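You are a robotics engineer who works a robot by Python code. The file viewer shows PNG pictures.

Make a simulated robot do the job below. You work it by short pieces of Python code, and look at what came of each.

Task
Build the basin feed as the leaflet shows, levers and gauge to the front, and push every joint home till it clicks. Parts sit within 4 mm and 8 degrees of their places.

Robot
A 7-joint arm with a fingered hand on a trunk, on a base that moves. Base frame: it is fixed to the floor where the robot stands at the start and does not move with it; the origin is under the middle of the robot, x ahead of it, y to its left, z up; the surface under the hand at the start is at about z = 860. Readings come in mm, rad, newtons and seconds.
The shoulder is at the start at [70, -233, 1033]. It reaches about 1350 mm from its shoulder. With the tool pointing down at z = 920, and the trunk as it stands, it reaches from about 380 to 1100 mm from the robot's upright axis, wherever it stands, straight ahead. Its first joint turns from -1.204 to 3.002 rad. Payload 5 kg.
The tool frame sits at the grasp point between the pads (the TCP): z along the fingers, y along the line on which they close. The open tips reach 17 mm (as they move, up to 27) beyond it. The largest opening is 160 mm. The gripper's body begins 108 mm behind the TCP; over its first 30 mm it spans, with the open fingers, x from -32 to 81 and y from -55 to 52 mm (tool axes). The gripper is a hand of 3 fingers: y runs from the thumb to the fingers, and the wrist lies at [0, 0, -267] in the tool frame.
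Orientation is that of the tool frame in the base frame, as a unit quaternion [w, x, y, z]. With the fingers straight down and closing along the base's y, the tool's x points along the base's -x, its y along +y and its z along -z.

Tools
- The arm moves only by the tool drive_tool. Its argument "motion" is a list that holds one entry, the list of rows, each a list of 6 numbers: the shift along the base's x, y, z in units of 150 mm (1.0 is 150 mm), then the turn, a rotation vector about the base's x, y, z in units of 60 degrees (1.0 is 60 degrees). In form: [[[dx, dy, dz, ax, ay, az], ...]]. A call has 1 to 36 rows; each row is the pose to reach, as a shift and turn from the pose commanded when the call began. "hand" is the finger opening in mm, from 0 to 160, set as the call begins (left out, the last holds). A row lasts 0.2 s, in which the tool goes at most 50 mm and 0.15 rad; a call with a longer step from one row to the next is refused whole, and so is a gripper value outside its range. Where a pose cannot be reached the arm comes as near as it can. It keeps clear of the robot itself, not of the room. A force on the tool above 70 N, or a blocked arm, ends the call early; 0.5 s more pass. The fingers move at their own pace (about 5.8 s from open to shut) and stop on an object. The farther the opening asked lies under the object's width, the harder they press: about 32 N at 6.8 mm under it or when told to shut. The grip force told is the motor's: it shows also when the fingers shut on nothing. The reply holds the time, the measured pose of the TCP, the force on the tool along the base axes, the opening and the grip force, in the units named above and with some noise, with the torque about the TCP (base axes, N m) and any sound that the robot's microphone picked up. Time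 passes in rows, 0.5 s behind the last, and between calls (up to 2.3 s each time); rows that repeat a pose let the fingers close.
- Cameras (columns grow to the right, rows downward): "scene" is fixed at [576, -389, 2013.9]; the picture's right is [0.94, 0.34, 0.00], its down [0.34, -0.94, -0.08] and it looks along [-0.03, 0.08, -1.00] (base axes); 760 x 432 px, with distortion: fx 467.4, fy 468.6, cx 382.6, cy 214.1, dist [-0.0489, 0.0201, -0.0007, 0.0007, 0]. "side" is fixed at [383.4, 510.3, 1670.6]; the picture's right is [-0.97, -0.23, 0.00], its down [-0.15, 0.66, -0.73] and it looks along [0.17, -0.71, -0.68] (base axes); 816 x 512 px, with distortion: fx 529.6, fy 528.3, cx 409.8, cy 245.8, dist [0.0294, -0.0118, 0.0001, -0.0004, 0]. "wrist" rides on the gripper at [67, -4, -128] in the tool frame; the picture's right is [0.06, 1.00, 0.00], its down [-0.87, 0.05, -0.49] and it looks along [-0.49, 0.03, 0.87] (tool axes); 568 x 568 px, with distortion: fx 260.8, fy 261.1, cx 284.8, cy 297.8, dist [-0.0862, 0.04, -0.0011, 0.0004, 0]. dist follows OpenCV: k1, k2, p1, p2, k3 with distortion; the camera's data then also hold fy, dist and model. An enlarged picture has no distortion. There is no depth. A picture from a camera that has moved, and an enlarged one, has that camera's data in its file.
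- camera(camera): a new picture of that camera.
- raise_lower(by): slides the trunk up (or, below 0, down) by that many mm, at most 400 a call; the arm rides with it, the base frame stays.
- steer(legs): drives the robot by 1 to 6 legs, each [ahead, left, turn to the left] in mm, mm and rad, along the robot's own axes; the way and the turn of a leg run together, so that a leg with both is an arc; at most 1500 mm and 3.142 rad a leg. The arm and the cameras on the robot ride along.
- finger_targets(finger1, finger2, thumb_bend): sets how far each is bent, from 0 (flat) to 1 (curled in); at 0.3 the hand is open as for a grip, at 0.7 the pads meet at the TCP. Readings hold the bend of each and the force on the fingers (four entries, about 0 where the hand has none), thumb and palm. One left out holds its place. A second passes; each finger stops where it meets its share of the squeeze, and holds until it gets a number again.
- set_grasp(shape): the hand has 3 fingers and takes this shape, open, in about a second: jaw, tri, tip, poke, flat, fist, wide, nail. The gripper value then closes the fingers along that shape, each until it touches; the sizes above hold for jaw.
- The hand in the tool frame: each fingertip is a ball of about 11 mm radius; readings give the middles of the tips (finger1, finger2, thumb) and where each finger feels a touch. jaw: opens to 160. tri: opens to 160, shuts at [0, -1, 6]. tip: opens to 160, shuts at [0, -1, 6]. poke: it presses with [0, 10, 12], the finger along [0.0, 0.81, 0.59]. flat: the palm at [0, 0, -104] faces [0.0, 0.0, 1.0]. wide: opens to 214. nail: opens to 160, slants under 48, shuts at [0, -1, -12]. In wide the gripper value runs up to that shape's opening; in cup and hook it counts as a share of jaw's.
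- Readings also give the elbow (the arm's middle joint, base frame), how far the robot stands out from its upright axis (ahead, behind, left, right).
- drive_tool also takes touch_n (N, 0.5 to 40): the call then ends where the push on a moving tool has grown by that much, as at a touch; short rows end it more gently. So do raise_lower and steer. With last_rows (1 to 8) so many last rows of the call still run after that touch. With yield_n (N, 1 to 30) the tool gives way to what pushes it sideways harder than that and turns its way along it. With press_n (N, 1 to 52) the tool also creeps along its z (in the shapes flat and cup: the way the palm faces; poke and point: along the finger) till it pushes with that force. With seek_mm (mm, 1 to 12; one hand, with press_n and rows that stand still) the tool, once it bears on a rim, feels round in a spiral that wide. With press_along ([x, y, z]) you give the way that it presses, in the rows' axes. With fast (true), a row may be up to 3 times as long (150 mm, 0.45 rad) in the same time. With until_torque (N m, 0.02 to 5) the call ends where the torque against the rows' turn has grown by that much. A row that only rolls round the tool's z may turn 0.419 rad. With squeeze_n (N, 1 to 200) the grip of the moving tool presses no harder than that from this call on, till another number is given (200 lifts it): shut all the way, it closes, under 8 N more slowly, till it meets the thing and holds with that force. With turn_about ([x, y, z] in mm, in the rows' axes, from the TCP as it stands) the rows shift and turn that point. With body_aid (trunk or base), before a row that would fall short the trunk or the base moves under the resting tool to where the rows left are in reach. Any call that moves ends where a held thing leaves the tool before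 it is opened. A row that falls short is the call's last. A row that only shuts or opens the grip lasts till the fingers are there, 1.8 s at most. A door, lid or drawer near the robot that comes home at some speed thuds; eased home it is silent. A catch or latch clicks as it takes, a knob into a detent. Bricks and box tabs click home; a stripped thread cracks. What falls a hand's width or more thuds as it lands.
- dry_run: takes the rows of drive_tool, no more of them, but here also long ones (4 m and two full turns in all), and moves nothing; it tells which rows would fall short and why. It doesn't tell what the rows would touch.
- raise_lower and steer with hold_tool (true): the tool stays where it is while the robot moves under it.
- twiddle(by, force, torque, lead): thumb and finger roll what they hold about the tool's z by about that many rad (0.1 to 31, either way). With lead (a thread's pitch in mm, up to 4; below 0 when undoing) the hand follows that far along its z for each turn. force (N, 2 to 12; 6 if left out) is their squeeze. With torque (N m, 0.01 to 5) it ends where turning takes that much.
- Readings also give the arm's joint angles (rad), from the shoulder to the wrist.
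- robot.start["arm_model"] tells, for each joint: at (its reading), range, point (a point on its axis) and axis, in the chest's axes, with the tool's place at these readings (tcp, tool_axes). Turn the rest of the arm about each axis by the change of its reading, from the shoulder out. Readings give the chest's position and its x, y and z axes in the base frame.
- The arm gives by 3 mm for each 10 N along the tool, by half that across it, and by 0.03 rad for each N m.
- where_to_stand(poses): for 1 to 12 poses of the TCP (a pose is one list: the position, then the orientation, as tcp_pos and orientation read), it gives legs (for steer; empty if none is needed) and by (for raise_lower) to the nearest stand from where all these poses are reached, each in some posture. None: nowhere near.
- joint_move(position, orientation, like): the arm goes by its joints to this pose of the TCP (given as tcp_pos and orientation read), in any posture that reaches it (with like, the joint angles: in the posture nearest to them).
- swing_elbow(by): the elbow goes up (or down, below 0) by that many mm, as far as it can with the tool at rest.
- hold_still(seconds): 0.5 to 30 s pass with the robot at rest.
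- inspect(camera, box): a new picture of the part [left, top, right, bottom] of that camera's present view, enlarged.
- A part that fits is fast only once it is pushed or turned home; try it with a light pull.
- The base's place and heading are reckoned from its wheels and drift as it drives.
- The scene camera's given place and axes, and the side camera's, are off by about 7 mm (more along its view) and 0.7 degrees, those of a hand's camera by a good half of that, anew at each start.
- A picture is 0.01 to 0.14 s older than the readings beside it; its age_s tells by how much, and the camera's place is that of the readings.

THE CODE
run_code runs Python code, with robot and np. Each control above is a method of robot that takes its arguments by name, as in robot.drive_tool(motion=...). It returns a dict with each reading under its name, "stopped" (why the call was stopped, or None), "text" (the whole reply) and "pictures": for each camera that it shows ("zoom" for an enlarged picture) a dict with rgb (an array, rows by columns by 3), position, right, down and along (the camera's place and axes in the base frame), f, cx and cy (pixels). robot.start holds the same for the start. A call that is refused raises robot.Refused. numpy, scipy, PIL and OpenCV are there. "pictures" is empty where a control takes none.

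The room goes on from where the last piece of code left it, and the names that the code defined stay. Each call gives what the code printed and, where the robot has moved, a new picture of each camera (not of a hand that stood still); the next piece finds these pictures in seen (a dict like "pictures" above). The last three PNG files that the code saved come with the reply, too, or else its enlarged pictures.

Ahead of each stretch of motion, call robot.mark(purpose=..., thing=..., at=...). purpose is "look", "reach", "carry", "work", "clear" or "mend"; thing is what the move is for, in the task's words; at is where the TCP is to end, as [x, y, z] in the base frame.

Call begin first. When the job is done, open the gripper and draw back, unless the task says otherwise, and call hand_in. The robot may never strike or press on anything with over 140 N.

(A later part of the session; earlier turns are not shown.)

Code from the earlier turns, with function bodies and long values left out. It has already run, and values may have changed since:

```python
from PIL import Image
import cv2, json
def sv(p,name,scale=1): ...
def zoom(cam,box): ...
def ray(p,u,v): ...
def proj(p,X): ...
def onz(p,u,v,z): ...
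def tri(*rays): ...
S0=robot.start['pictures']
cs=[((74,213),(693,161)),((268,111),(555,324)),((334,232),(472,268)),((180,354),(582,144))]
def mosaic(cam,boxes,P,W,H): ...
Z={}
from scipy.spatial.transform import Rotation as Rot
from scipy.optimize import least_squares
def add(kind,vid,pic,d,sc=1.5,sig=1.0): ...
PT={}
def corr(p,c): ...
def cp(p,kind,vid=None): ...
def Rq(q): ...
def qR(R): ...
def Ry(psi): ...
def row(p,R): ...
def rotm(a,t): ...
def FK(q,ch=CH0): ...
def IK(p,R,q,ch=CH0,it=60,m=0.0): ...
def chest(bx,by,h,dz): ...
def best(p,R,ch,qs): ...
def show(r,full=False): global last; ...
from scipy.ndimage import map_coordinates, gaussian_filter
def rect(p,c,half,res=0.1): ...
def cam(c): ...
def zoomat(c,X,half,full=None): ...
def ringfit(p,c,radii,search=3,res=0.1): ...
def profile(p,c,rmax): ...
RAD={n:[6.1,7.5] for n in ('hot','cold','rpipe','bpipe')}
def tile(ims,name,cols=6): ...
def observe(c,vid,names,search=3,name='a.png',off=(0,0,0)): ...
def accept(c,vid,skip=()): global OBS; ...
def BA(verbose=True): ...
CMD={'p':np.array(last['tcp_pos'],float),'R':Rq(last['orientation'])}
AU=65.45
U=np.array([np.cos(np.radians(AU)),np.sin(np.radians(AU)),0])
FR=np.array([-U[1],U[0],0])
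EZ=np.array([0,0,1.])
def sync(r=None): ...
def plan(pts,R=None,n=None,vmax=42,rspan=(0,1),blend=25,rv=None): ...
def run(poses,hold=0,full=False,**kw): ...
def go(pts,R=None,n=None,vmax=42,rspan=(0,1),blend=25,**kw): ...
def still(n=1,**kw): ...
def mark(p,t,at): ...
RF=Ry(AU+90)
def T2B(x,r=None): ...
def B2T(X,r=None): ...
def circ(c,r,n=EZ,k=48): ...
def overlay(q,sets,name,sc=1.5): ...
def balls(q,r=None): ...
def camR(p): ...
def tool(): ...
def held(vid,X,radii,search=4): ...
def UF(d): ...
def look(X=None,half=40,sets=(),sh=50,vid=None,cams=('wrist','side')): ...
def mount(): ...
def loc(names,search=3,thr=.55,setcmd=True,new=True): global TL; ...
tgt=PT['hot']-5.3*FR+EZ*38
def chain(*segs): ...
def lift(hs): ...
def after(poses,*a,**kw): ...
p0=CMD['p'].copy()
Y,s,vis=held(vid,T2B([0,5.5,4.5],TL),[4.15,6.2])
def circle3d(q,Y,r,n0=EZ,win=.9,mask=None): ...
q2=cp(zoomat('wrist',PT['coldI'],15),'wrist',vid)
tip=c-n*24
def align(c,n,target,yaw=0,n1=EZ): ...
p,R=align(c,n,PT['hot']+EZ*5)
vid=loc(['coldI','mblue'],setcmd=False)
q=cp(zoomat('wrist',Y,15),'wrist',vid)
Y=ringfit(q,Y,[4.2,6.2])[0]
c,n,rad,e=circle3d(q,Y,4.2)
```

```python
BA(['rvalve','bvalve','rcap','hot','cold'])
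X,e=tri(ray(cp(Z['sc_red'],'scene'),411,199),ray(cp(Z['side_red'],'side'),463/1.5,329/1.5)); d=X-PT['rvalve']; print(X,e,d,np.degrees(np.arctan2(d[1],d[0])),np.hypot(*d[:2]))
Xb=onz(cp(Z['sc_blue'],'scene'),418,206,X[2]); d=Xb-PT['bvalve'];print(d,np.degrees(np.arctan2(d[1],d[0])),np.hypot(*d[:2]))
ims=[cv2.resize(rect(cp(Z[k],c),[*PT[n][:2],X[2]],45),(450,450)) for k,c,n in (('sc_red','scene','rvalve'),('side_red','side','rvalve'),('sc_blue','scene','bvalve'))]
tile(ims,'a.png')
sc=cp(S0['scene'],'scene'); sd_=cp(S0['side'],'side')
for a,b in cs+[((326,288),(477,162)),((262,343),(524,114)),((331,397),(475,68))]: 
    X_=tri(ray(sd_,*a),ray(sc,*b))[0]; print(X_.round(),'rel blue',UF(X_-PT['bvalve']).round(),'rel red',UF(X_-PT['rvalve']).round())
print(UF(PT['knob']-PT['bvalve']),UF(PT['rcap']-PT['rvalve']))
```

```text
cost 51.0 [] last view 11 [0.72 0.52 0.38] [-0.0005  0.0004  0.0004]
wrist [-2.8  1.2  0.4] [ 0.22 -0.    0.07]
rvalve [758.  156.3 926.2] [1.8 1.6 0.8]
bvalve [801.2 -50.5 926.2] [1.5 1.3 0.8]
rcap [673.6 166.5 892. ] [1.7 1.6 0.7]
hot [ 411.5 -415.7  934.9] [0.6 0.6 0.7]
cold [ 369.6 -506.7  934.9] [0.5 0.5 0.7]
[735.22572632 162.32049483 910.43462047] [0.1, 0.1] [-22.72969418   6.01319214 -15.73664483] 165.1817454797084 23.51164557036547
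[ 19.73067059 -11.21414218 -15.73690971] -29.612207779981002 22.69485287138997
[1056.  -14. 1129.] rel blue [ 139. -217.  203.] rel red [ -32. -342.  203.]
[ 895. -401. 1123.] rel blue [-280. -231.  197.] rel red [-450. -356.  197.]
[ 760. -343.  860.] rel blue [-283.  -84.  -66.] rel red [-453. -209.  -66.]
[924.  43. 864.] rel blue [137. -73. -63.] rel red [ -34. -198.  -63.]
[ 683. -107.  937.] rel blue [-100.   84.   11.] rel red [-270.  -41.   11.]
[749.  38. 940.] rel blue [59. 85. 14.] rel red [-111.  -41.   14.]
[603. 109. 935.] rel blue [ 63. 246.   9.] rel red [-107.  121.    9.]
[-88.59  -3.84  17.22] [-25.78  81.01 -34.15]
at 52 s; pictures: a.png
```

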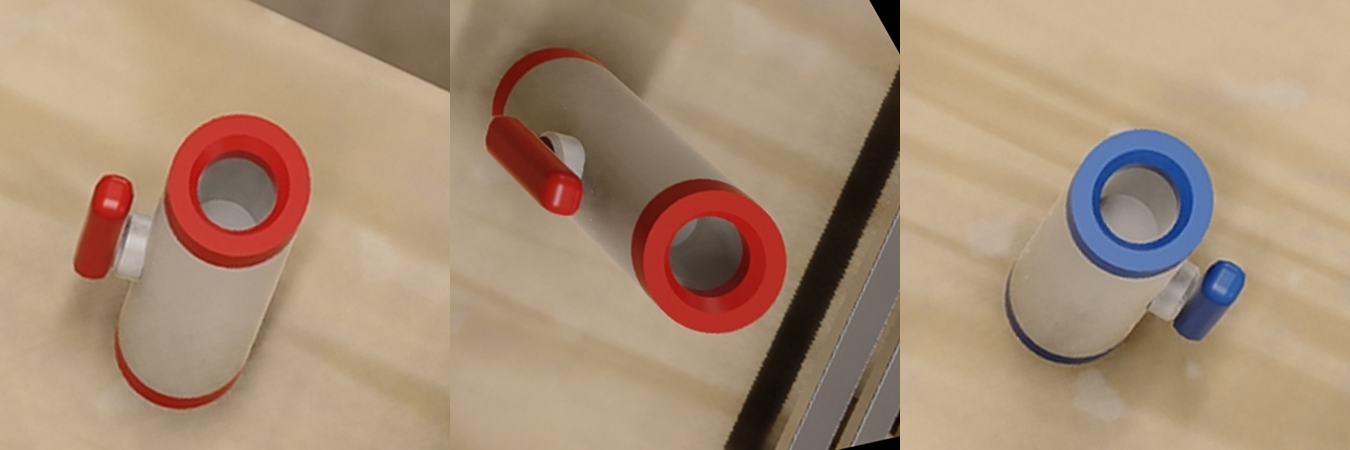

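```python
CMD['p']=np.array([417.2,-417.3,943.8])
mark('clear','second pipe sleeve',CMD['p']+EZ*30)
r=still(3,hand=22)
Rp=Ry(240.4); g=PT['bvalve']-Rp.apply([0,2.4,0])-EZ*12.5
mark('reach','blue valve',g)
r=go([CMD['p']+EZ*80,g+EZ*110,g+EZ*48],Rp,blend=45,rspan=(.07,.93),hand=46,hold=1)
PT['hotI']=PT['hot']+EZ*5; PT['coldI']=PT['cold']+EZ*5; RAD['hotI']=RAD['coldI']=[4.25,6.2]
vid=loc(['bvalve'],5)
q=cp(zoomat('wrist',PT['bvalve'],45),'wrist',vid)
a=cv2.resize(rect(q,PT['bvalve']-EZ*15.7,35),(700,700))
b=zoomat('side',(PT['hot']+PT['cold'])/2,40)['rgb'][:,153:663]
tile([a,cv2.resize(b,(700,700),interpolation=cv2.INTER_CUBIC)],'a.png')
```

```text
t 52.9 stop None tcp [417.5, -418.2, 943.3] psi 155.3 zdir [-0.1086 -0.0342] F [0.2, -0.4, 0.1] T [0.0, 0.01, -0.01] w 22.4 g 0.0
   q [0.339, 2.25, -1.274, 1.93, -0.721, 0.339, -0.89] tips [[14.9, 21.9, 5.8], [-14.5, 22.4, 6.1], [-0.6, -23.1, 5.5]] ff [0.0, 0.1, 0.0, 0.0, 0.0, 0.1]
    {'mean force': [0.12, -0.04, 0.07], "joints allow a turn about the tool's z of": [4.014, -2.269]}
t 57.4 stop None tcp [801.0, -48.1, 961.5] psi -119.8 zdir [0.0021 0.0077] F [0.4, -0.3, 0.1] T [0.02, 0.0, 0.0] w 45.7 g 0.0
   q [-0.571, 2.316, -0.08, 1.827, -0.668, 0.412, -1.656] tips [[15.1, 33.3, 7.1], [-15.9, 34.4, 7.4], [-0.2, -34.8, 5.2]] ff [0.0, 0.0, 0.1, 0.1, 0.0, 0.0]
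    {"joints allow a turn about the tool's z of": [4.887, -1.396]}
view 12  bvalve[-0.6 -0.4]0.91
 loc [801.8 -46.9 961.5] cmd [802.4 -48.4 961.7] rot err [ 0.0084 -0.0028 -0.0029] cost 0.5
at 57 s; pictures: scene, wrist, side, a.png
```

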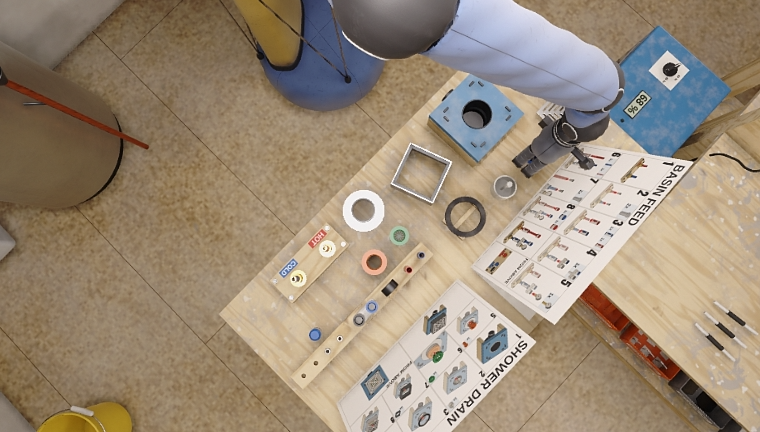

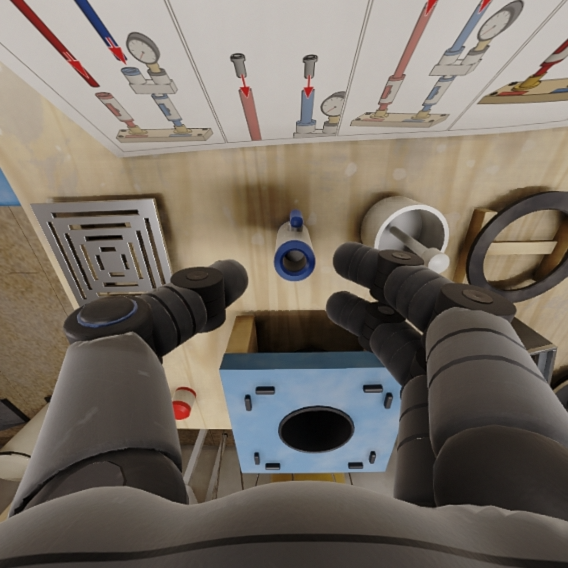

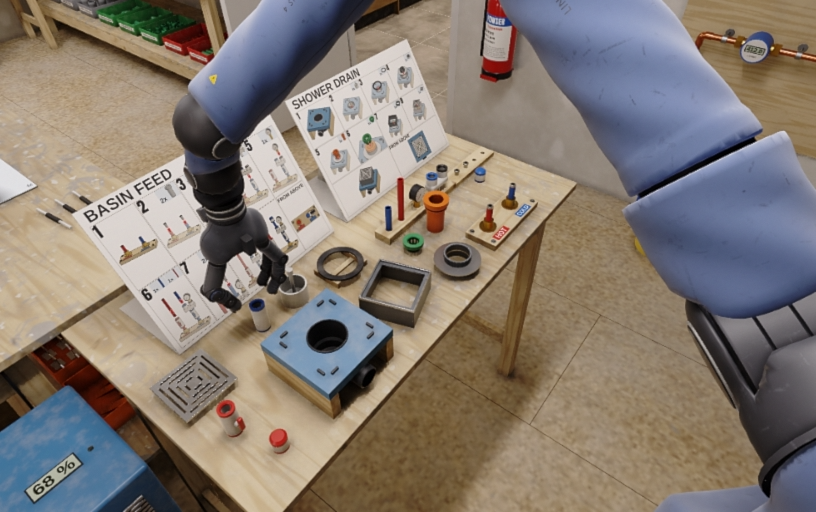

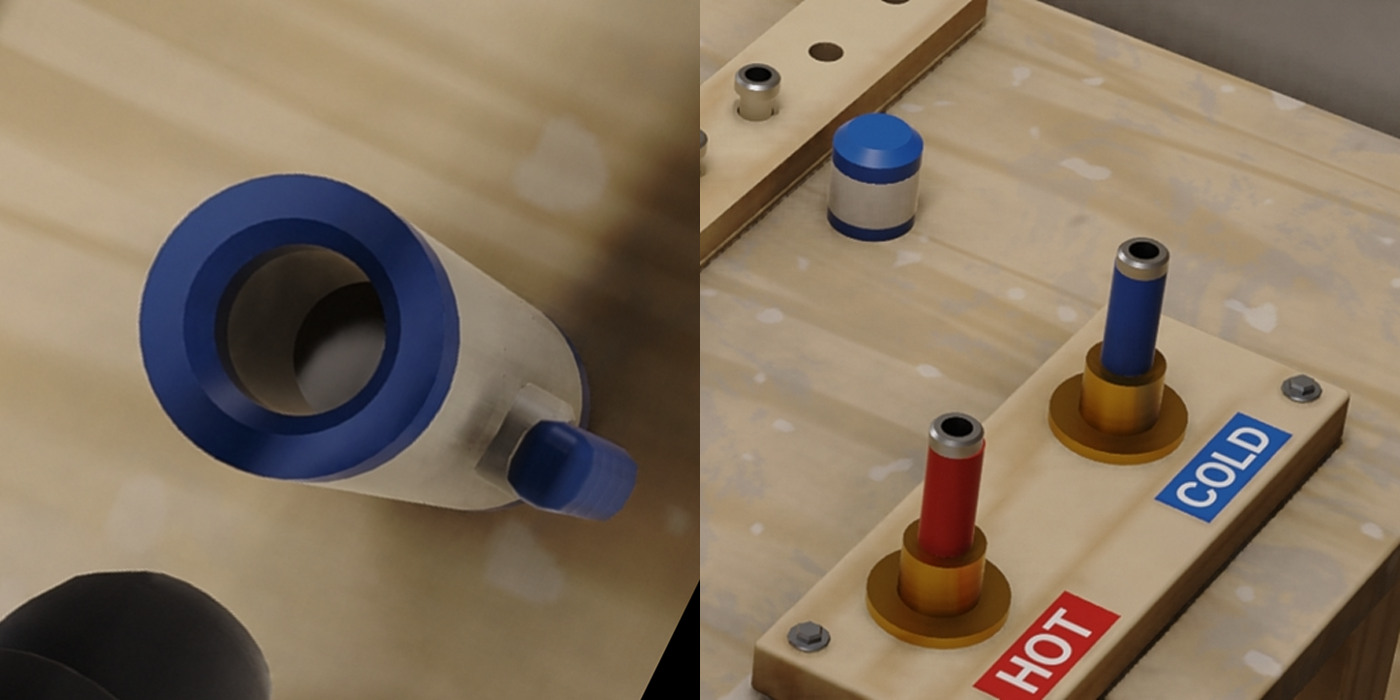

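```python
r=go([g+EZ*25,g],Rp,n=7,blend=10)
r=still(6,hand=0,squeeze_n=25)
def heldring(x,rr=14,radii=(9.9,14),vid=None,r_=None,mask=None,search=4):
    Y=T2B(x,r_); q=cp(zoomat('wrist',Y,rr+12),'wrist',vid); Y,s,_=ringfit(q,Y,list(radii),search); c,n,rad,e=circle3d(q,Y,rr,mask=mask)
    print('ring',c.round(1),'in tool',B2T(c,r_).round(1),'tilt U,F deg',np.degrees([n@U,n@FR]).round(1),'r',round(rad,2),'e',round(e,3),'s',round(s,2)); return c,n
vid=loc([],setcmd=False)
c,n=heldring([0,2.4,-12.5],r_=TL);heldring([0,2.4,-12.5],9.9,r_=TL)
look(c-EZ*20,35,[circ(c,14,n)],50)
```

```text
t 59.0 stop None tcp [802.3, -51.0, 913.3] psi -119.7 zdir [0.0005 0.0019] F [-1.1, -0.6, 0.9] T [0.01, 0.01, 0.02] w 45.7 g 0.1
   q [-0.661, 2.3, -0.056, 1.808, -0.634, 0.361, -1.651] tips [[15.1, 33.3, 7.1], [-15.9, 34.4, 7.4], [-0.2, -34.8, 5.2]] ff [0.1, 0.0, 0.0, 0.0, 0.0, 0.1]
    {"joints allow a turn about the tool's z of": [4.887, -1.396]}
t 61.6 stop None tcp [802.4, -51.0, 913.4] psi -119.7 zdir [0.0024 0.0014] F [0.8, -0.1, 0.5] T [0.02, -0.05, 0.02] w 18.4 g 24.8
   q [-0.661, 2.299, -0.056, 1.808, -0.632, 0.361, -1.651] tips [[15.3, 16.1, 6.7], [-14.7, 19.8, 7.0], [0.3, -19.0, 3.8]] ff [11.1, 13.7, 0.0, 0.0, 22.7, 0.1]
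    {'mean force': [0.0, -0.13, 0.03], 'touch': [[11.3, 11.4, 5.6], [-12.3, 13.0, 5.5], [-2.1, -11.2, 3.6]], "joints allow a turn about the tool's z of": [4.887, -1.396]}
view 13 
 loc [802.2 -49.3 914. ] cmd [802.4 -48.4 913.7] rot err [ 0.0018 -0.0016 -0.0011] cost 0.0
ring [798.  -51.4 926.5] in tool [ -2.6   3.8 -12.5] tilt U,F deg [-2.6  1. ] r 14.17 e 0.017 s 0.56
ring [798.1 -51.3 926.5] in tool [ -2.6   3.8 -12.5] tilt U,F deg [-2.6  0.8] r 10.06 e 0.012 s 0.59
at 62 s; pictures: scene, wrist, side, a.png
```

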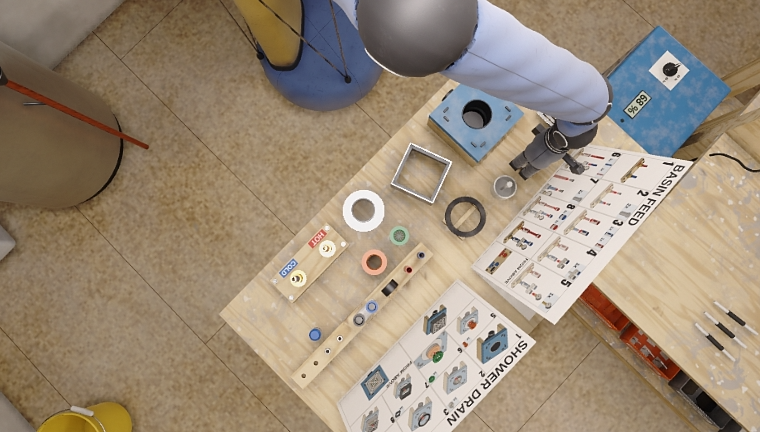

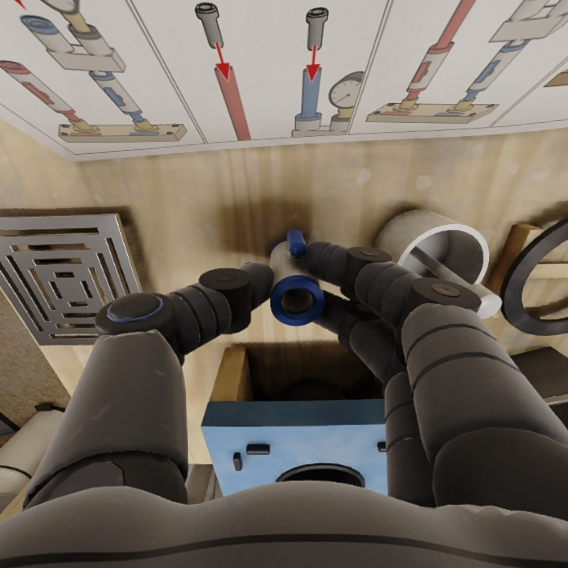

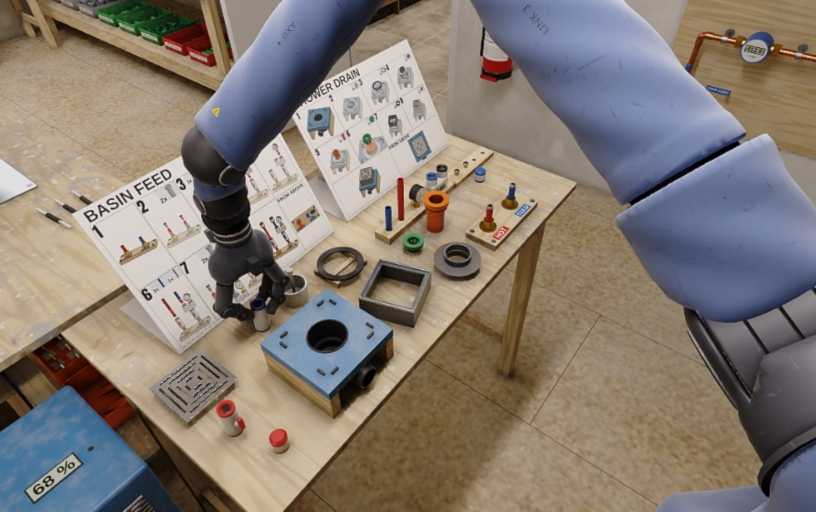

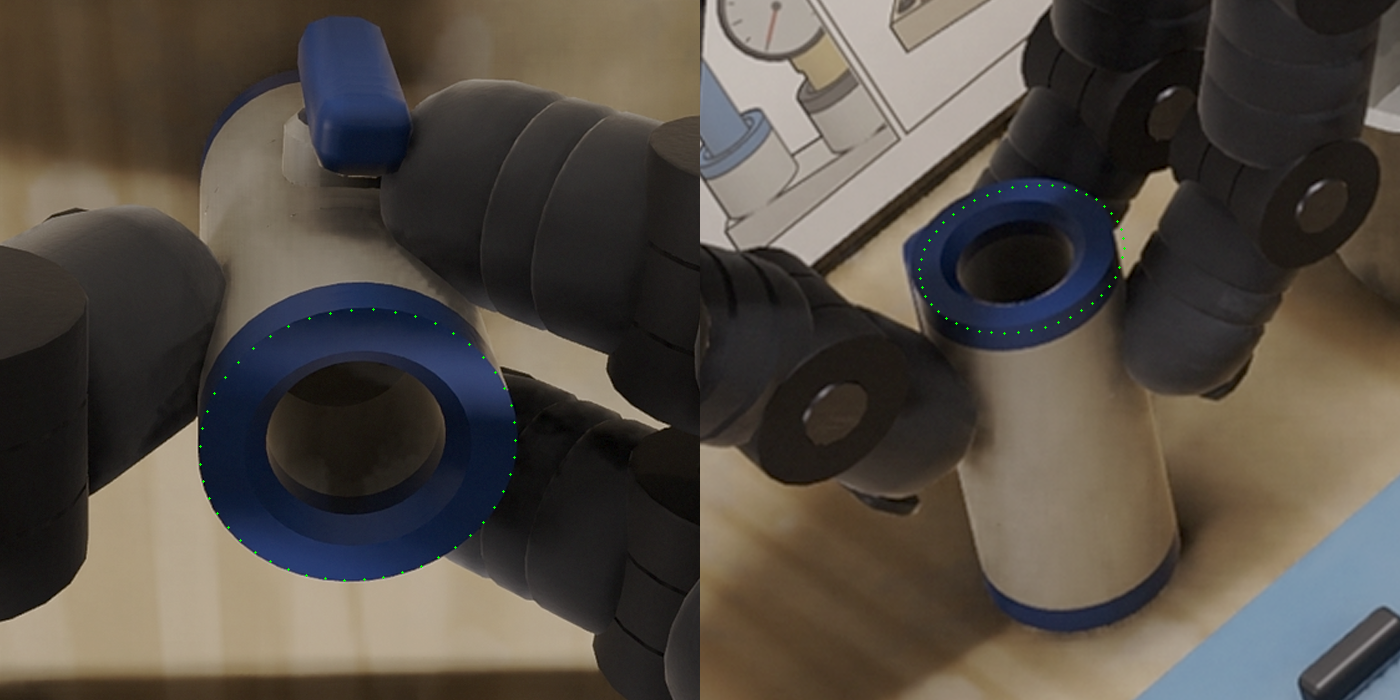

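```python
CMD['p']=np.array([802.3,-50,913.6]); RU=Ry(AU)
tgt=PT['coldI']+EZ*64-RU.apply([-1.5,1,0])
mark('carry','blue valve to the cold stub',tgt-EZ*35)
p0=CMD['p'].copy()
r=go([p0+EZ*135,tgt+EZ*45,tgt],RU,blend=55,rspan=(.04,.98),hold=1)
vid=loc(['hotI','bCF','bCB','bHF','i1','i2','bcap','mblack'])
c,n=heldring([-2.6,3.8,-12.5],vid=vid,r_=TL);c2,n2=heldring([-2.6,3.8,-12.5],9.9,vid=vid,r_=TL)
print('top',UF(c-PT['coldI']),'bottom',UF(c-n*67-PT['coldI']))
look(c-EZ*40,30,[circ(c,14,n),circ(c-n*67,14,n),circ(PT['coldI'],4.25,k=16)],45,vid)
```

```text
t 68.0 stop None tcp [368.0, -506.8, 1001.7] psi 65.8 zdir [-0.002   0.0004] F [-0.1, -0.4, -0.4] T [0.0, -0.01, 0.01] w 18.1 g 24.9
   q [0.703, 2.32, -1.428, 1.782, -0.913, 0.419, 0.382] tips [[15.3, 16.1, 6.7], [-14.7, 19.8, 7.0], [0.3, -19.0, 3.8]] ff [10.8, 13.8, 0.1, 0.0, 22.0, 0.1]
    {'touch': [[10.9, 10.5, 5.6], [-12.0, 13.3, 6.3], [-2.2, -10.4, 3.9]], "joints allow a turn about the tool's z of": [2.793, -4.014]}
view 14  hotI[ 0.9 -0.5]1.52 bCF[0.9 0. ]0.94 bCB[0.6 0.3]0.58 bHF[ 0.5 -0.9]0.85 i1[0.4 0.1]0.96 i2[0.6 0.1]0.90 bcap[0.5 0.2]0.38 mblack[0.1 0. ]0.68
 loc [ 368.2 -507.2 1002.1] cmd [ 367.8 -507.  1003.9] rot err [0.003  0.0036 0.0054] cost 13.1
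ring [ 372.  -505.1 1014.6] in tool [ -2.5   3.5 -12.5] tilt U,F deg [ 2.3 -0.5] r 14.16 e 0.014 s 0.68
ring [ 371.9 -505.1 1014.6] in tool [ -2.4   3.5 -12.5] tilt U,F deg [ 2.3 -0.3] r 10.05 e 0.011 s 0.68
top [ 2.46 -1.46 74.67] bottom [-0.17 -0.87  7.72]
at 68 s; pictures: scene, wrist, side, a.png
```

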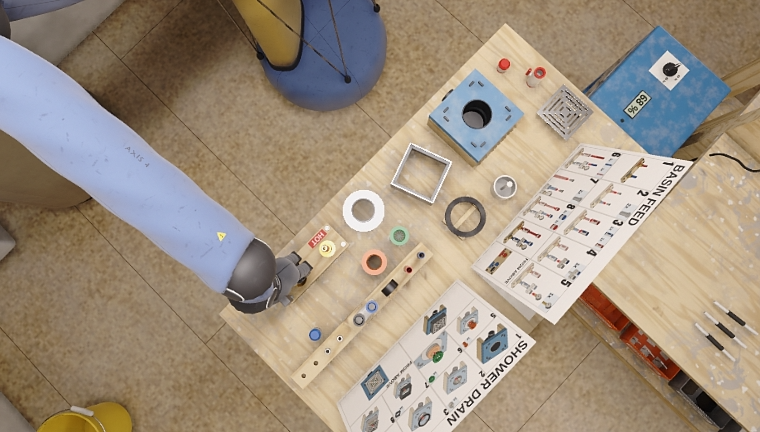

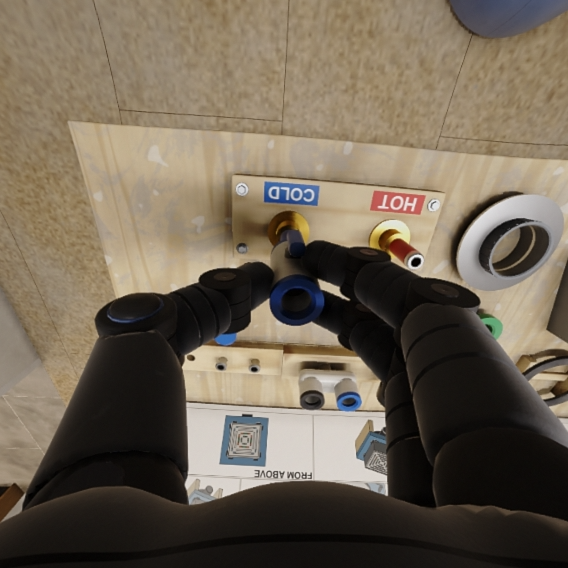

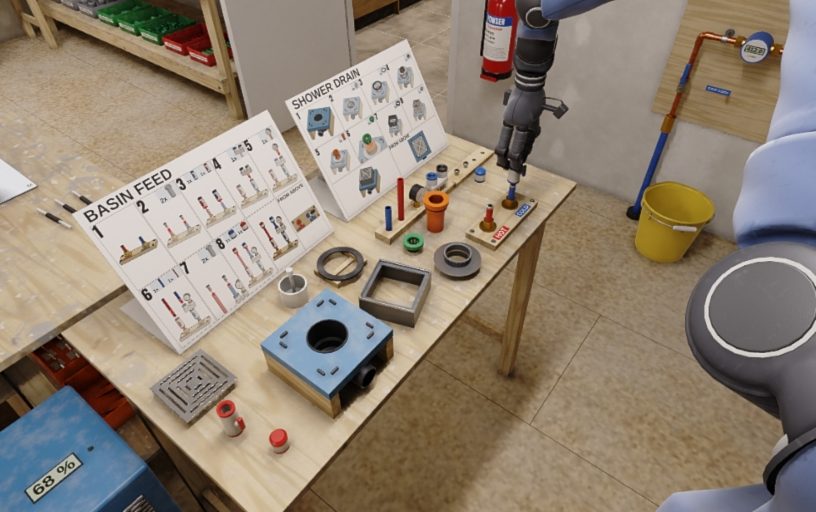

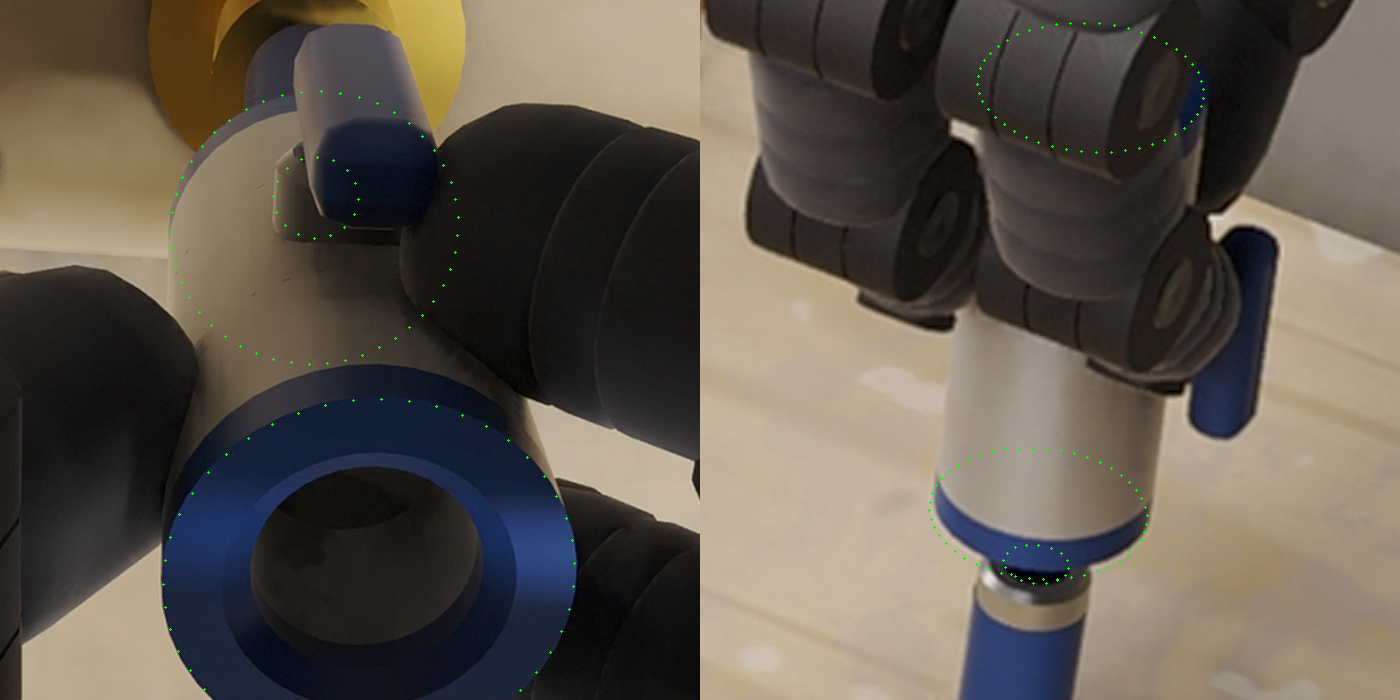

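```python
def leveryaw(u,v,c,n,q=None):
    o,d=ray(q or Z['Lwrist'],u,v); c1=c-n*15.7; X=o+d*((c1-o)@n)/(d@n); d=X-c1; return np.degrees(np.arctan2(d[1],d[0]))-(AU+90),np.linalg.norm(d)
ly=leveryaw(376,172,c,n); print(ly)
p,R=align(c,n,PT['coldI']+EZ*66,yaw=-ly[0])
r=run(after(plan([p+EZ*3],R,n=3),[p-EZ*32],R,n=11),touch_n=6,hold=1)
print('depth',p[2]-last['tcp_pos'][2]); pz=p.copy()
vid=loc(['hotI','bCF','bHF','i1','i2'],setcmd=False)
c,n=heldring([-2.5,3.5,-12.5],vid=vid,r_=TL);print('top',UF(c-PT['coldI']))
look(c-EZ*40,30,[],45,vid)
```

```text
(np.float64(0.9871796146011036), np.float64(23.809542768887745))
t 70.6 stop stopped in row 11: the force on the tool changed by as much as was asked; the commanded pose now lies on the row's line, as far along as the tool got tcp [367.8, -508.7, 978.7] psi 64.6 zdir [0.0216 0.032 ] F [-1.0, 2.0, -3.9] T [0.06, 0.08, -0.01] w 18.1 g 24.7
   q [0.74, 2.3, -1.48, 1.766, -0.876, 0.424, 0.391] tips [[15.1, 15.4, 6.7], [-15.1, 18.5, 5.9], [0.6, -20.4, 3.9]] ff [11.2, 13.9, 0.1, 0.0, 22.5, 0.0]
    {'touch': [[11.2, 9.9, 6.4], [-11.7, 13.3, 6.1], [-2.3, -11.3, 3.5]], "joints allow a turn about the tool's z of": [2.793, -4.014], 'stopped in row 11': "the force on the tool changed by as much as was asked; the commanded pose now lies on the row's line, as far along as the tool got"}
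depth 14.582374091891893
view 15  hotI[0.1 1.2]1.34 bCF[-1.   0.6]0.94 bHF[-0.7  1.3]0.84 i1[0.3 0.2]0.93 i2[0.2 0. ]0.92
 loc [ 367.1 -509.   977.7] cmd [ 367.8 -508.7  978.7] rot err [-0.0016 -0.0025 -0.0006] cost 8.5
ring [ 370.4 -507.9  990.3] in tool [ -2.6   2.9 -12.5] tilt U,F deg [-0.8 -0.9] r 14.13 e 0.012 s 0.75
top [-0.71 -1.24 50.4 ]
at 71 s; pictures: scene, wrist, side, a.png
```

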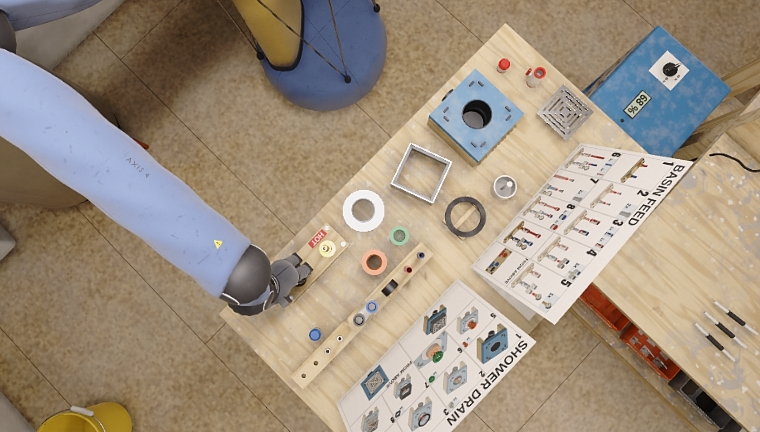

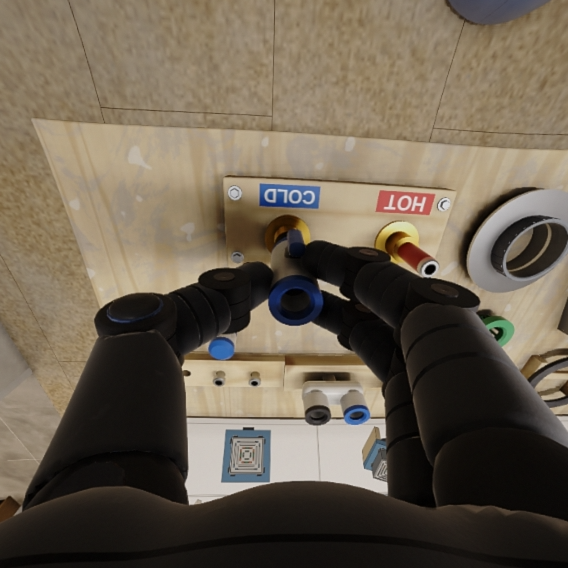

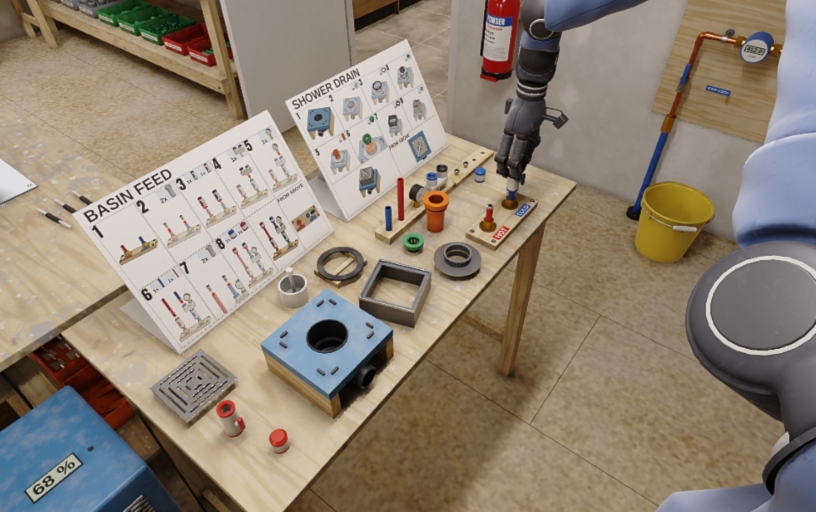

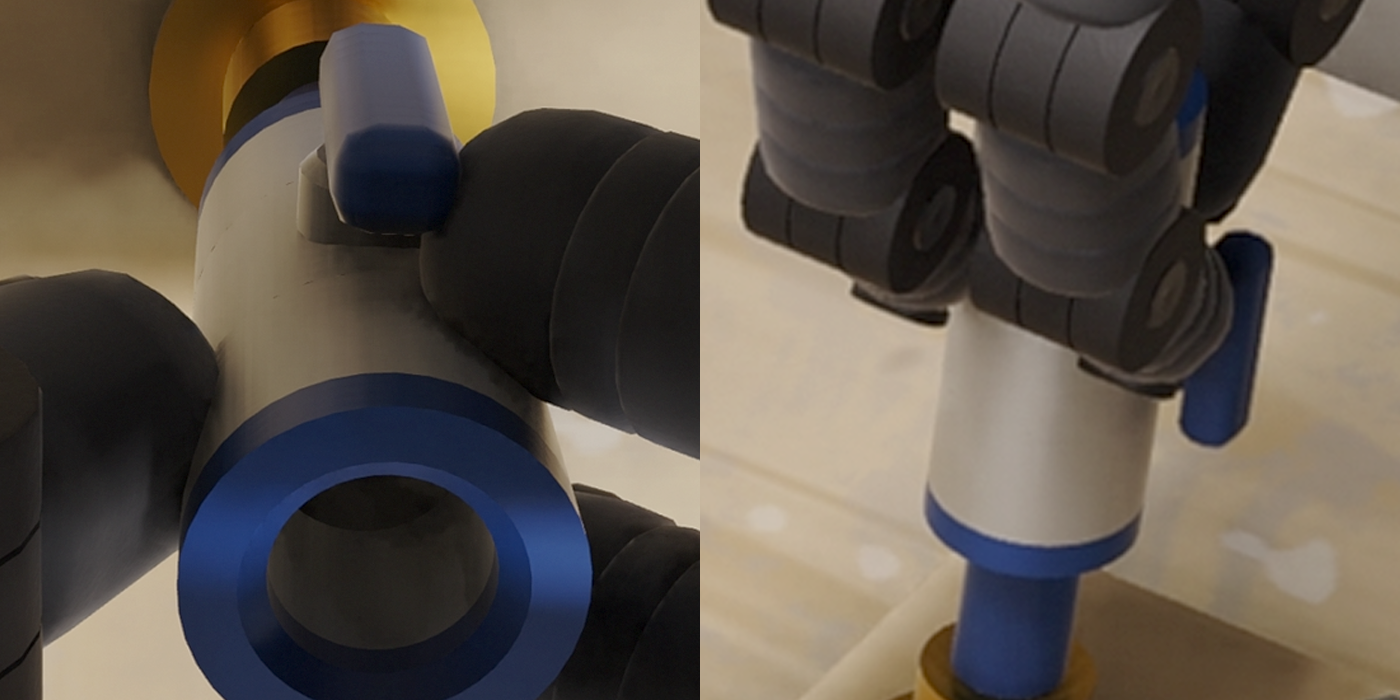

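```python
mark('work','blue valve, pushed home',CMD['p']-EZ*12)
r=go([CMD['p']+.6*U+1.0*FR],n=3,hold=7,press_n=25,press_along=[0,0,-1],squeeze_n=32,hand=0)
print('depth',pz[2]-last['tcp_pos'][2])
vid=loc(['hotI','bCF','bHF','i1','i2'],setcmd=False)
c,n=heldring([-2.5,3.5,-13.5],vid=vid,r_=TL);print('top',UF(c-PT['coldI']))
look(c-EZ*40,30,[circ(c-n*66,13.6,n)],45,vid)
```

```text
t 72.8 stop None tcp [365.7, -509.6, 970.1] psi 64.4 zdir [0.029  0.0283] F [-0.7, 0.5, 24.1] T [0.1, -0.01, -0.04] w 18.7 g 31.8
   q [0.75, 2.288, -1.503, 1.758, -0.859, 0.415, 0.391] tips [[15.2, 14.1, 5.4], [-14.9, 19.9, 5.5], [-0.9, -18.8, 2.8]] ff [19.7, 19.5, 0.0, 0.0, 33.5, 0.1]
    {'mean force': [-1.18, 2.01, 19.81], 'touch': [[10.8, 9.0, 5.5], [-11.5, 13.4, 7.0], [-3.5, -10.9, 4.2]], "joints allow a turn about the tool's z of": [2.793, -4.014], 'heard': 'snap'}
depth 23.182374091891916
view 16  hotI[-0.4 -0.1]0.99 bCF[-0.7 -0.1]0.90 bHF[-1.1 -0.4]0.79 i1[-0.7  0.4]0.96 i2[-0.6  0.4]0.96
 loc [ 366.6 -509.1  968.7] cmd [ 367.1 -507.7  978.7] rot err [-0.0013 -0.0076 -0.0026] cost 9.1
ring [ 370.5 -508.1  982.3] in tool [ -3.3   3.2 -13.5] tilt U,F deg [-1.  -0.7] r 14.21 e 0.014 s 0.66
top [-0.89 -1.37 42.4 ]
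at 73 s; pictures: scene, wrist, side, a.png
```

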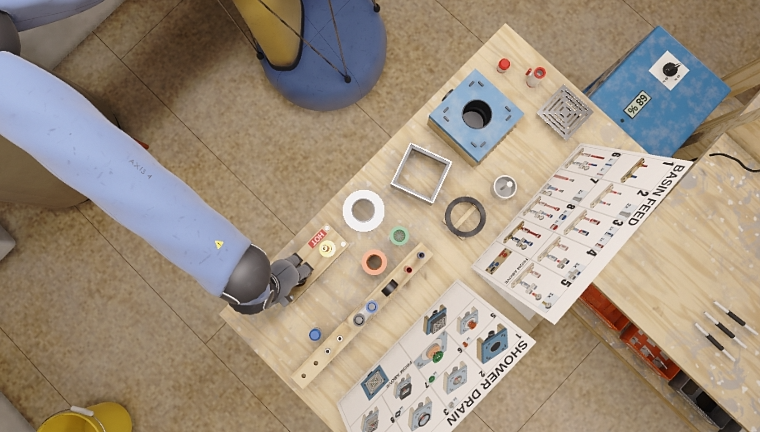

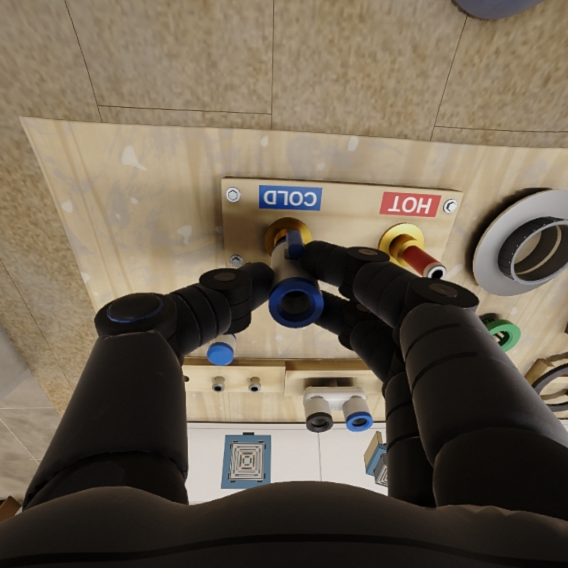

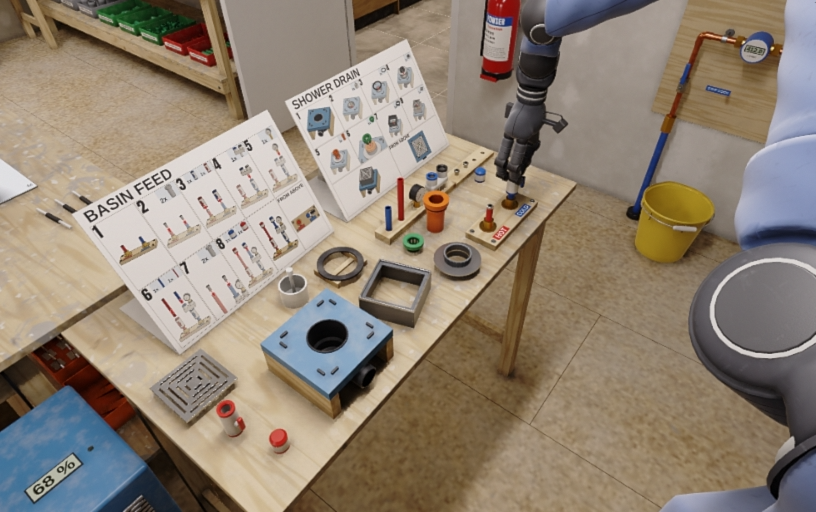

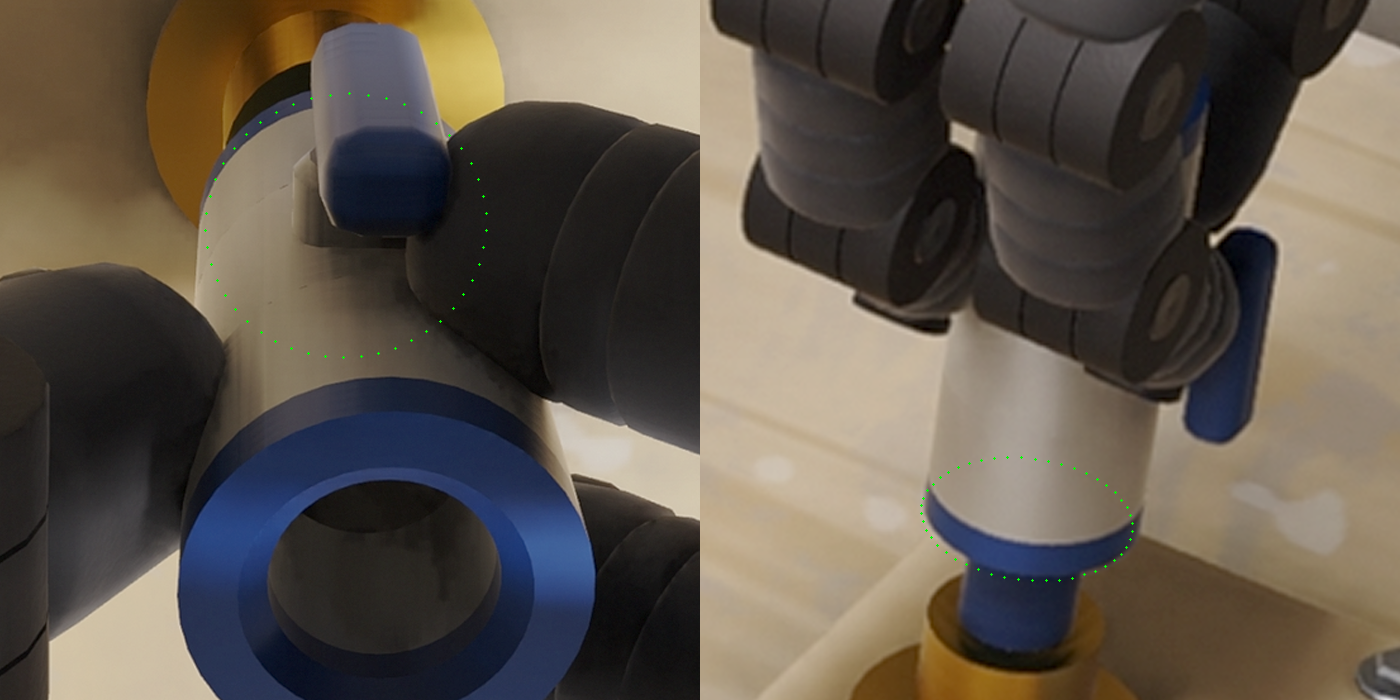

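```python
sync(); CMD['p']=CMD['p']-EZ*last['ft_force'][2]*.3
r=go([CMD['p']+EZ*10],n=4)
Image.new('RGB',(8,8)).save('a.png')
```

```text
t 73.9 stop None tcp [367.1, -510.6, 970.8] psi 64.5 zdir [0.026  0.0331] F [-2.8, 0.9, 0.4] T [0.07, 0.03, 0.01] w 18.4 g 31.8
   q [0.747, 2.293, -1.496, 1.763, -0.862, 0.419, 0.393] tips [[15.0, 15.2, 4.9], [-14.9, 19.9, 5.5], [-0.9, -18.8, 2.8]] ff [17.3, 16.5, 0.0, 0.0, 28.0, 0.0]
    {'touch': [[11.4, 9.7, 5.6], [-12.1, 13.2, 6.0], [-3.0, -10.4, 4.1]], "joints allow a turn about the tool's z of": [2.793, -4.014]}
at 74 s; pictures: scene, wrist, side, a.png
```

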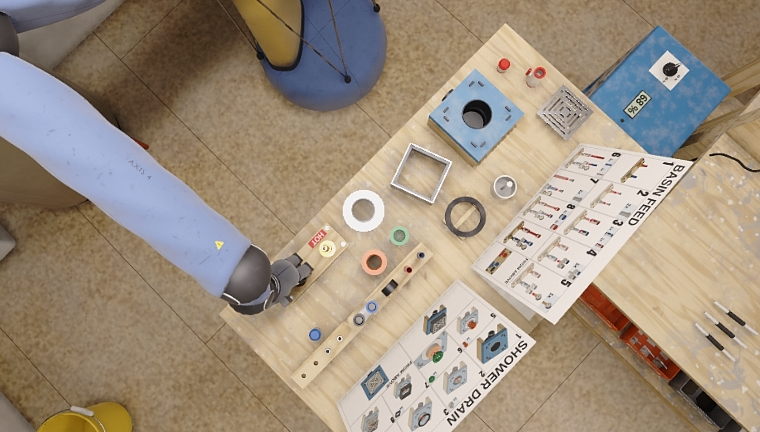

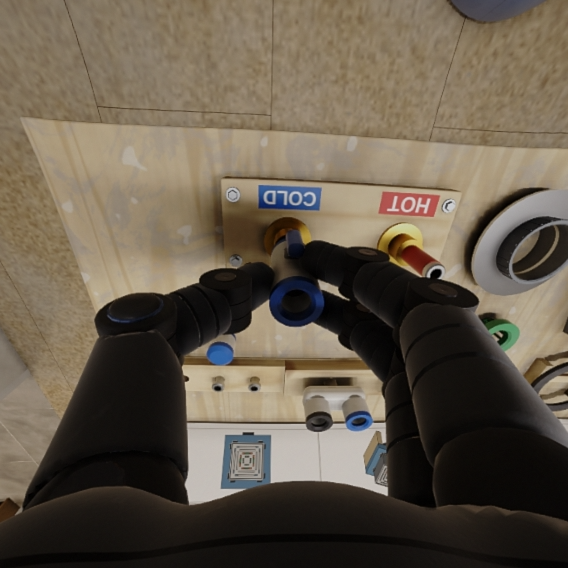

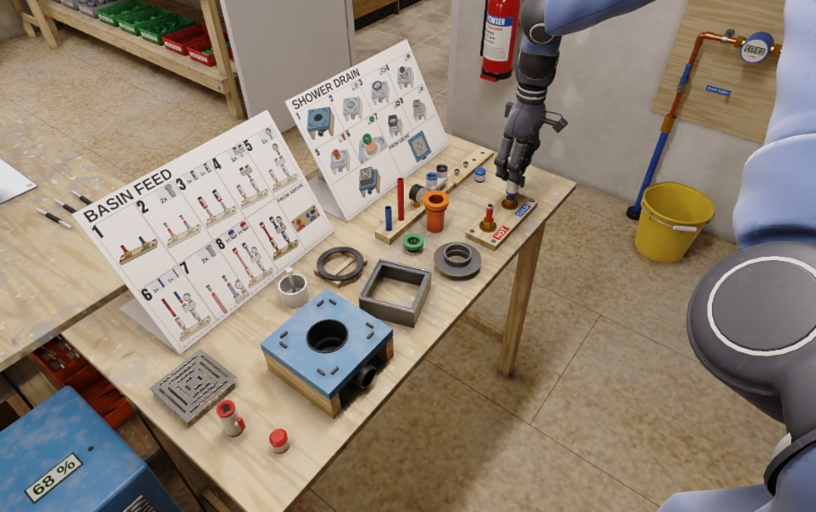

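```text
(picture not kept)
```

```python
def blank(): Image.new('RGB',(8,8)).save('a.png')
z0=last['tcp_pos'][2]
r=go([CMD['p']+EZ*4],n=3)
if last['ft_force'][2]<-6 and last['tcp_pos'][2]-z0<2.5:
    sync(); CMD['p'][2]=974.7
    mark('clear','blue valve',CMD['p']+EZ*50)
    r=go([CMD['p']-EZ*2],n=4,hand=46)
    Rp=Ry(75.2); g=PT['rvalve']-Rp.apply([0,3,0])-EZ*12.5
    mark('reach','red valve',g)
    r=go([CMD['p']+EZ*100,g+EZ*120,g+EZ*48],Rp,blend=50,rspan=(.07,.93),hold=1)
    vid=loc(['rvalve','rcap'],5)
    q=cp(zoomat('wrist',PT['rvalve'],45),'wrist',vid)
    a=cv2.resize(rect(q,PT['rvalve']-EZ*15.7,35),(500,500))
    PT['coldV']=PT['coldI']+EZ*43; RAD['coldV']=[10,14.1]
    q=cp(zoomat('side',PT['coldV']-EZ*30,40),'side'); b=q['rgb'][:,153:663]
    Y=ringfit(q,PT['coldV'],[10,14.1],4)[0]; o,d=ray(q,*proj(q,Y)[0]); print('valve top',tri((o,d),(PT['cold'],EZ)))
    tile([a,cv2.resize(b,(500,500),interpolation=cv2.INTER_CUBIC)],'a.png')
```

```text
t 74.7 stop None tcp [367.1, -510.4, 971.2] psi 64.5 zdir [0.024  0.0335] F [0.6, 0.5, -5.1] T [0.03, 0.01, -0.01] w 17.9 g 31.7
   q [0.745, 2.295, -1.494, 1.766, -0.864, 0.417, 0.394] tips [[14.9, 14.9, 5.7], [-14.9, 19.9, 5.5], [-0.9, -18.8, 2.8]] ff [16.1, 16.2, 0.0, 0.0, 25.9, 0.0]
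    {'touch': [[11.2, 9.9, 5.4], [-12.3, 13.2, 5.3], [-3.7, -11.0, 4.5]], "joints allow a turn about the tool's z of": [2.793, -4.014]}
at 75 s; pictures: scene, wrist, side
```

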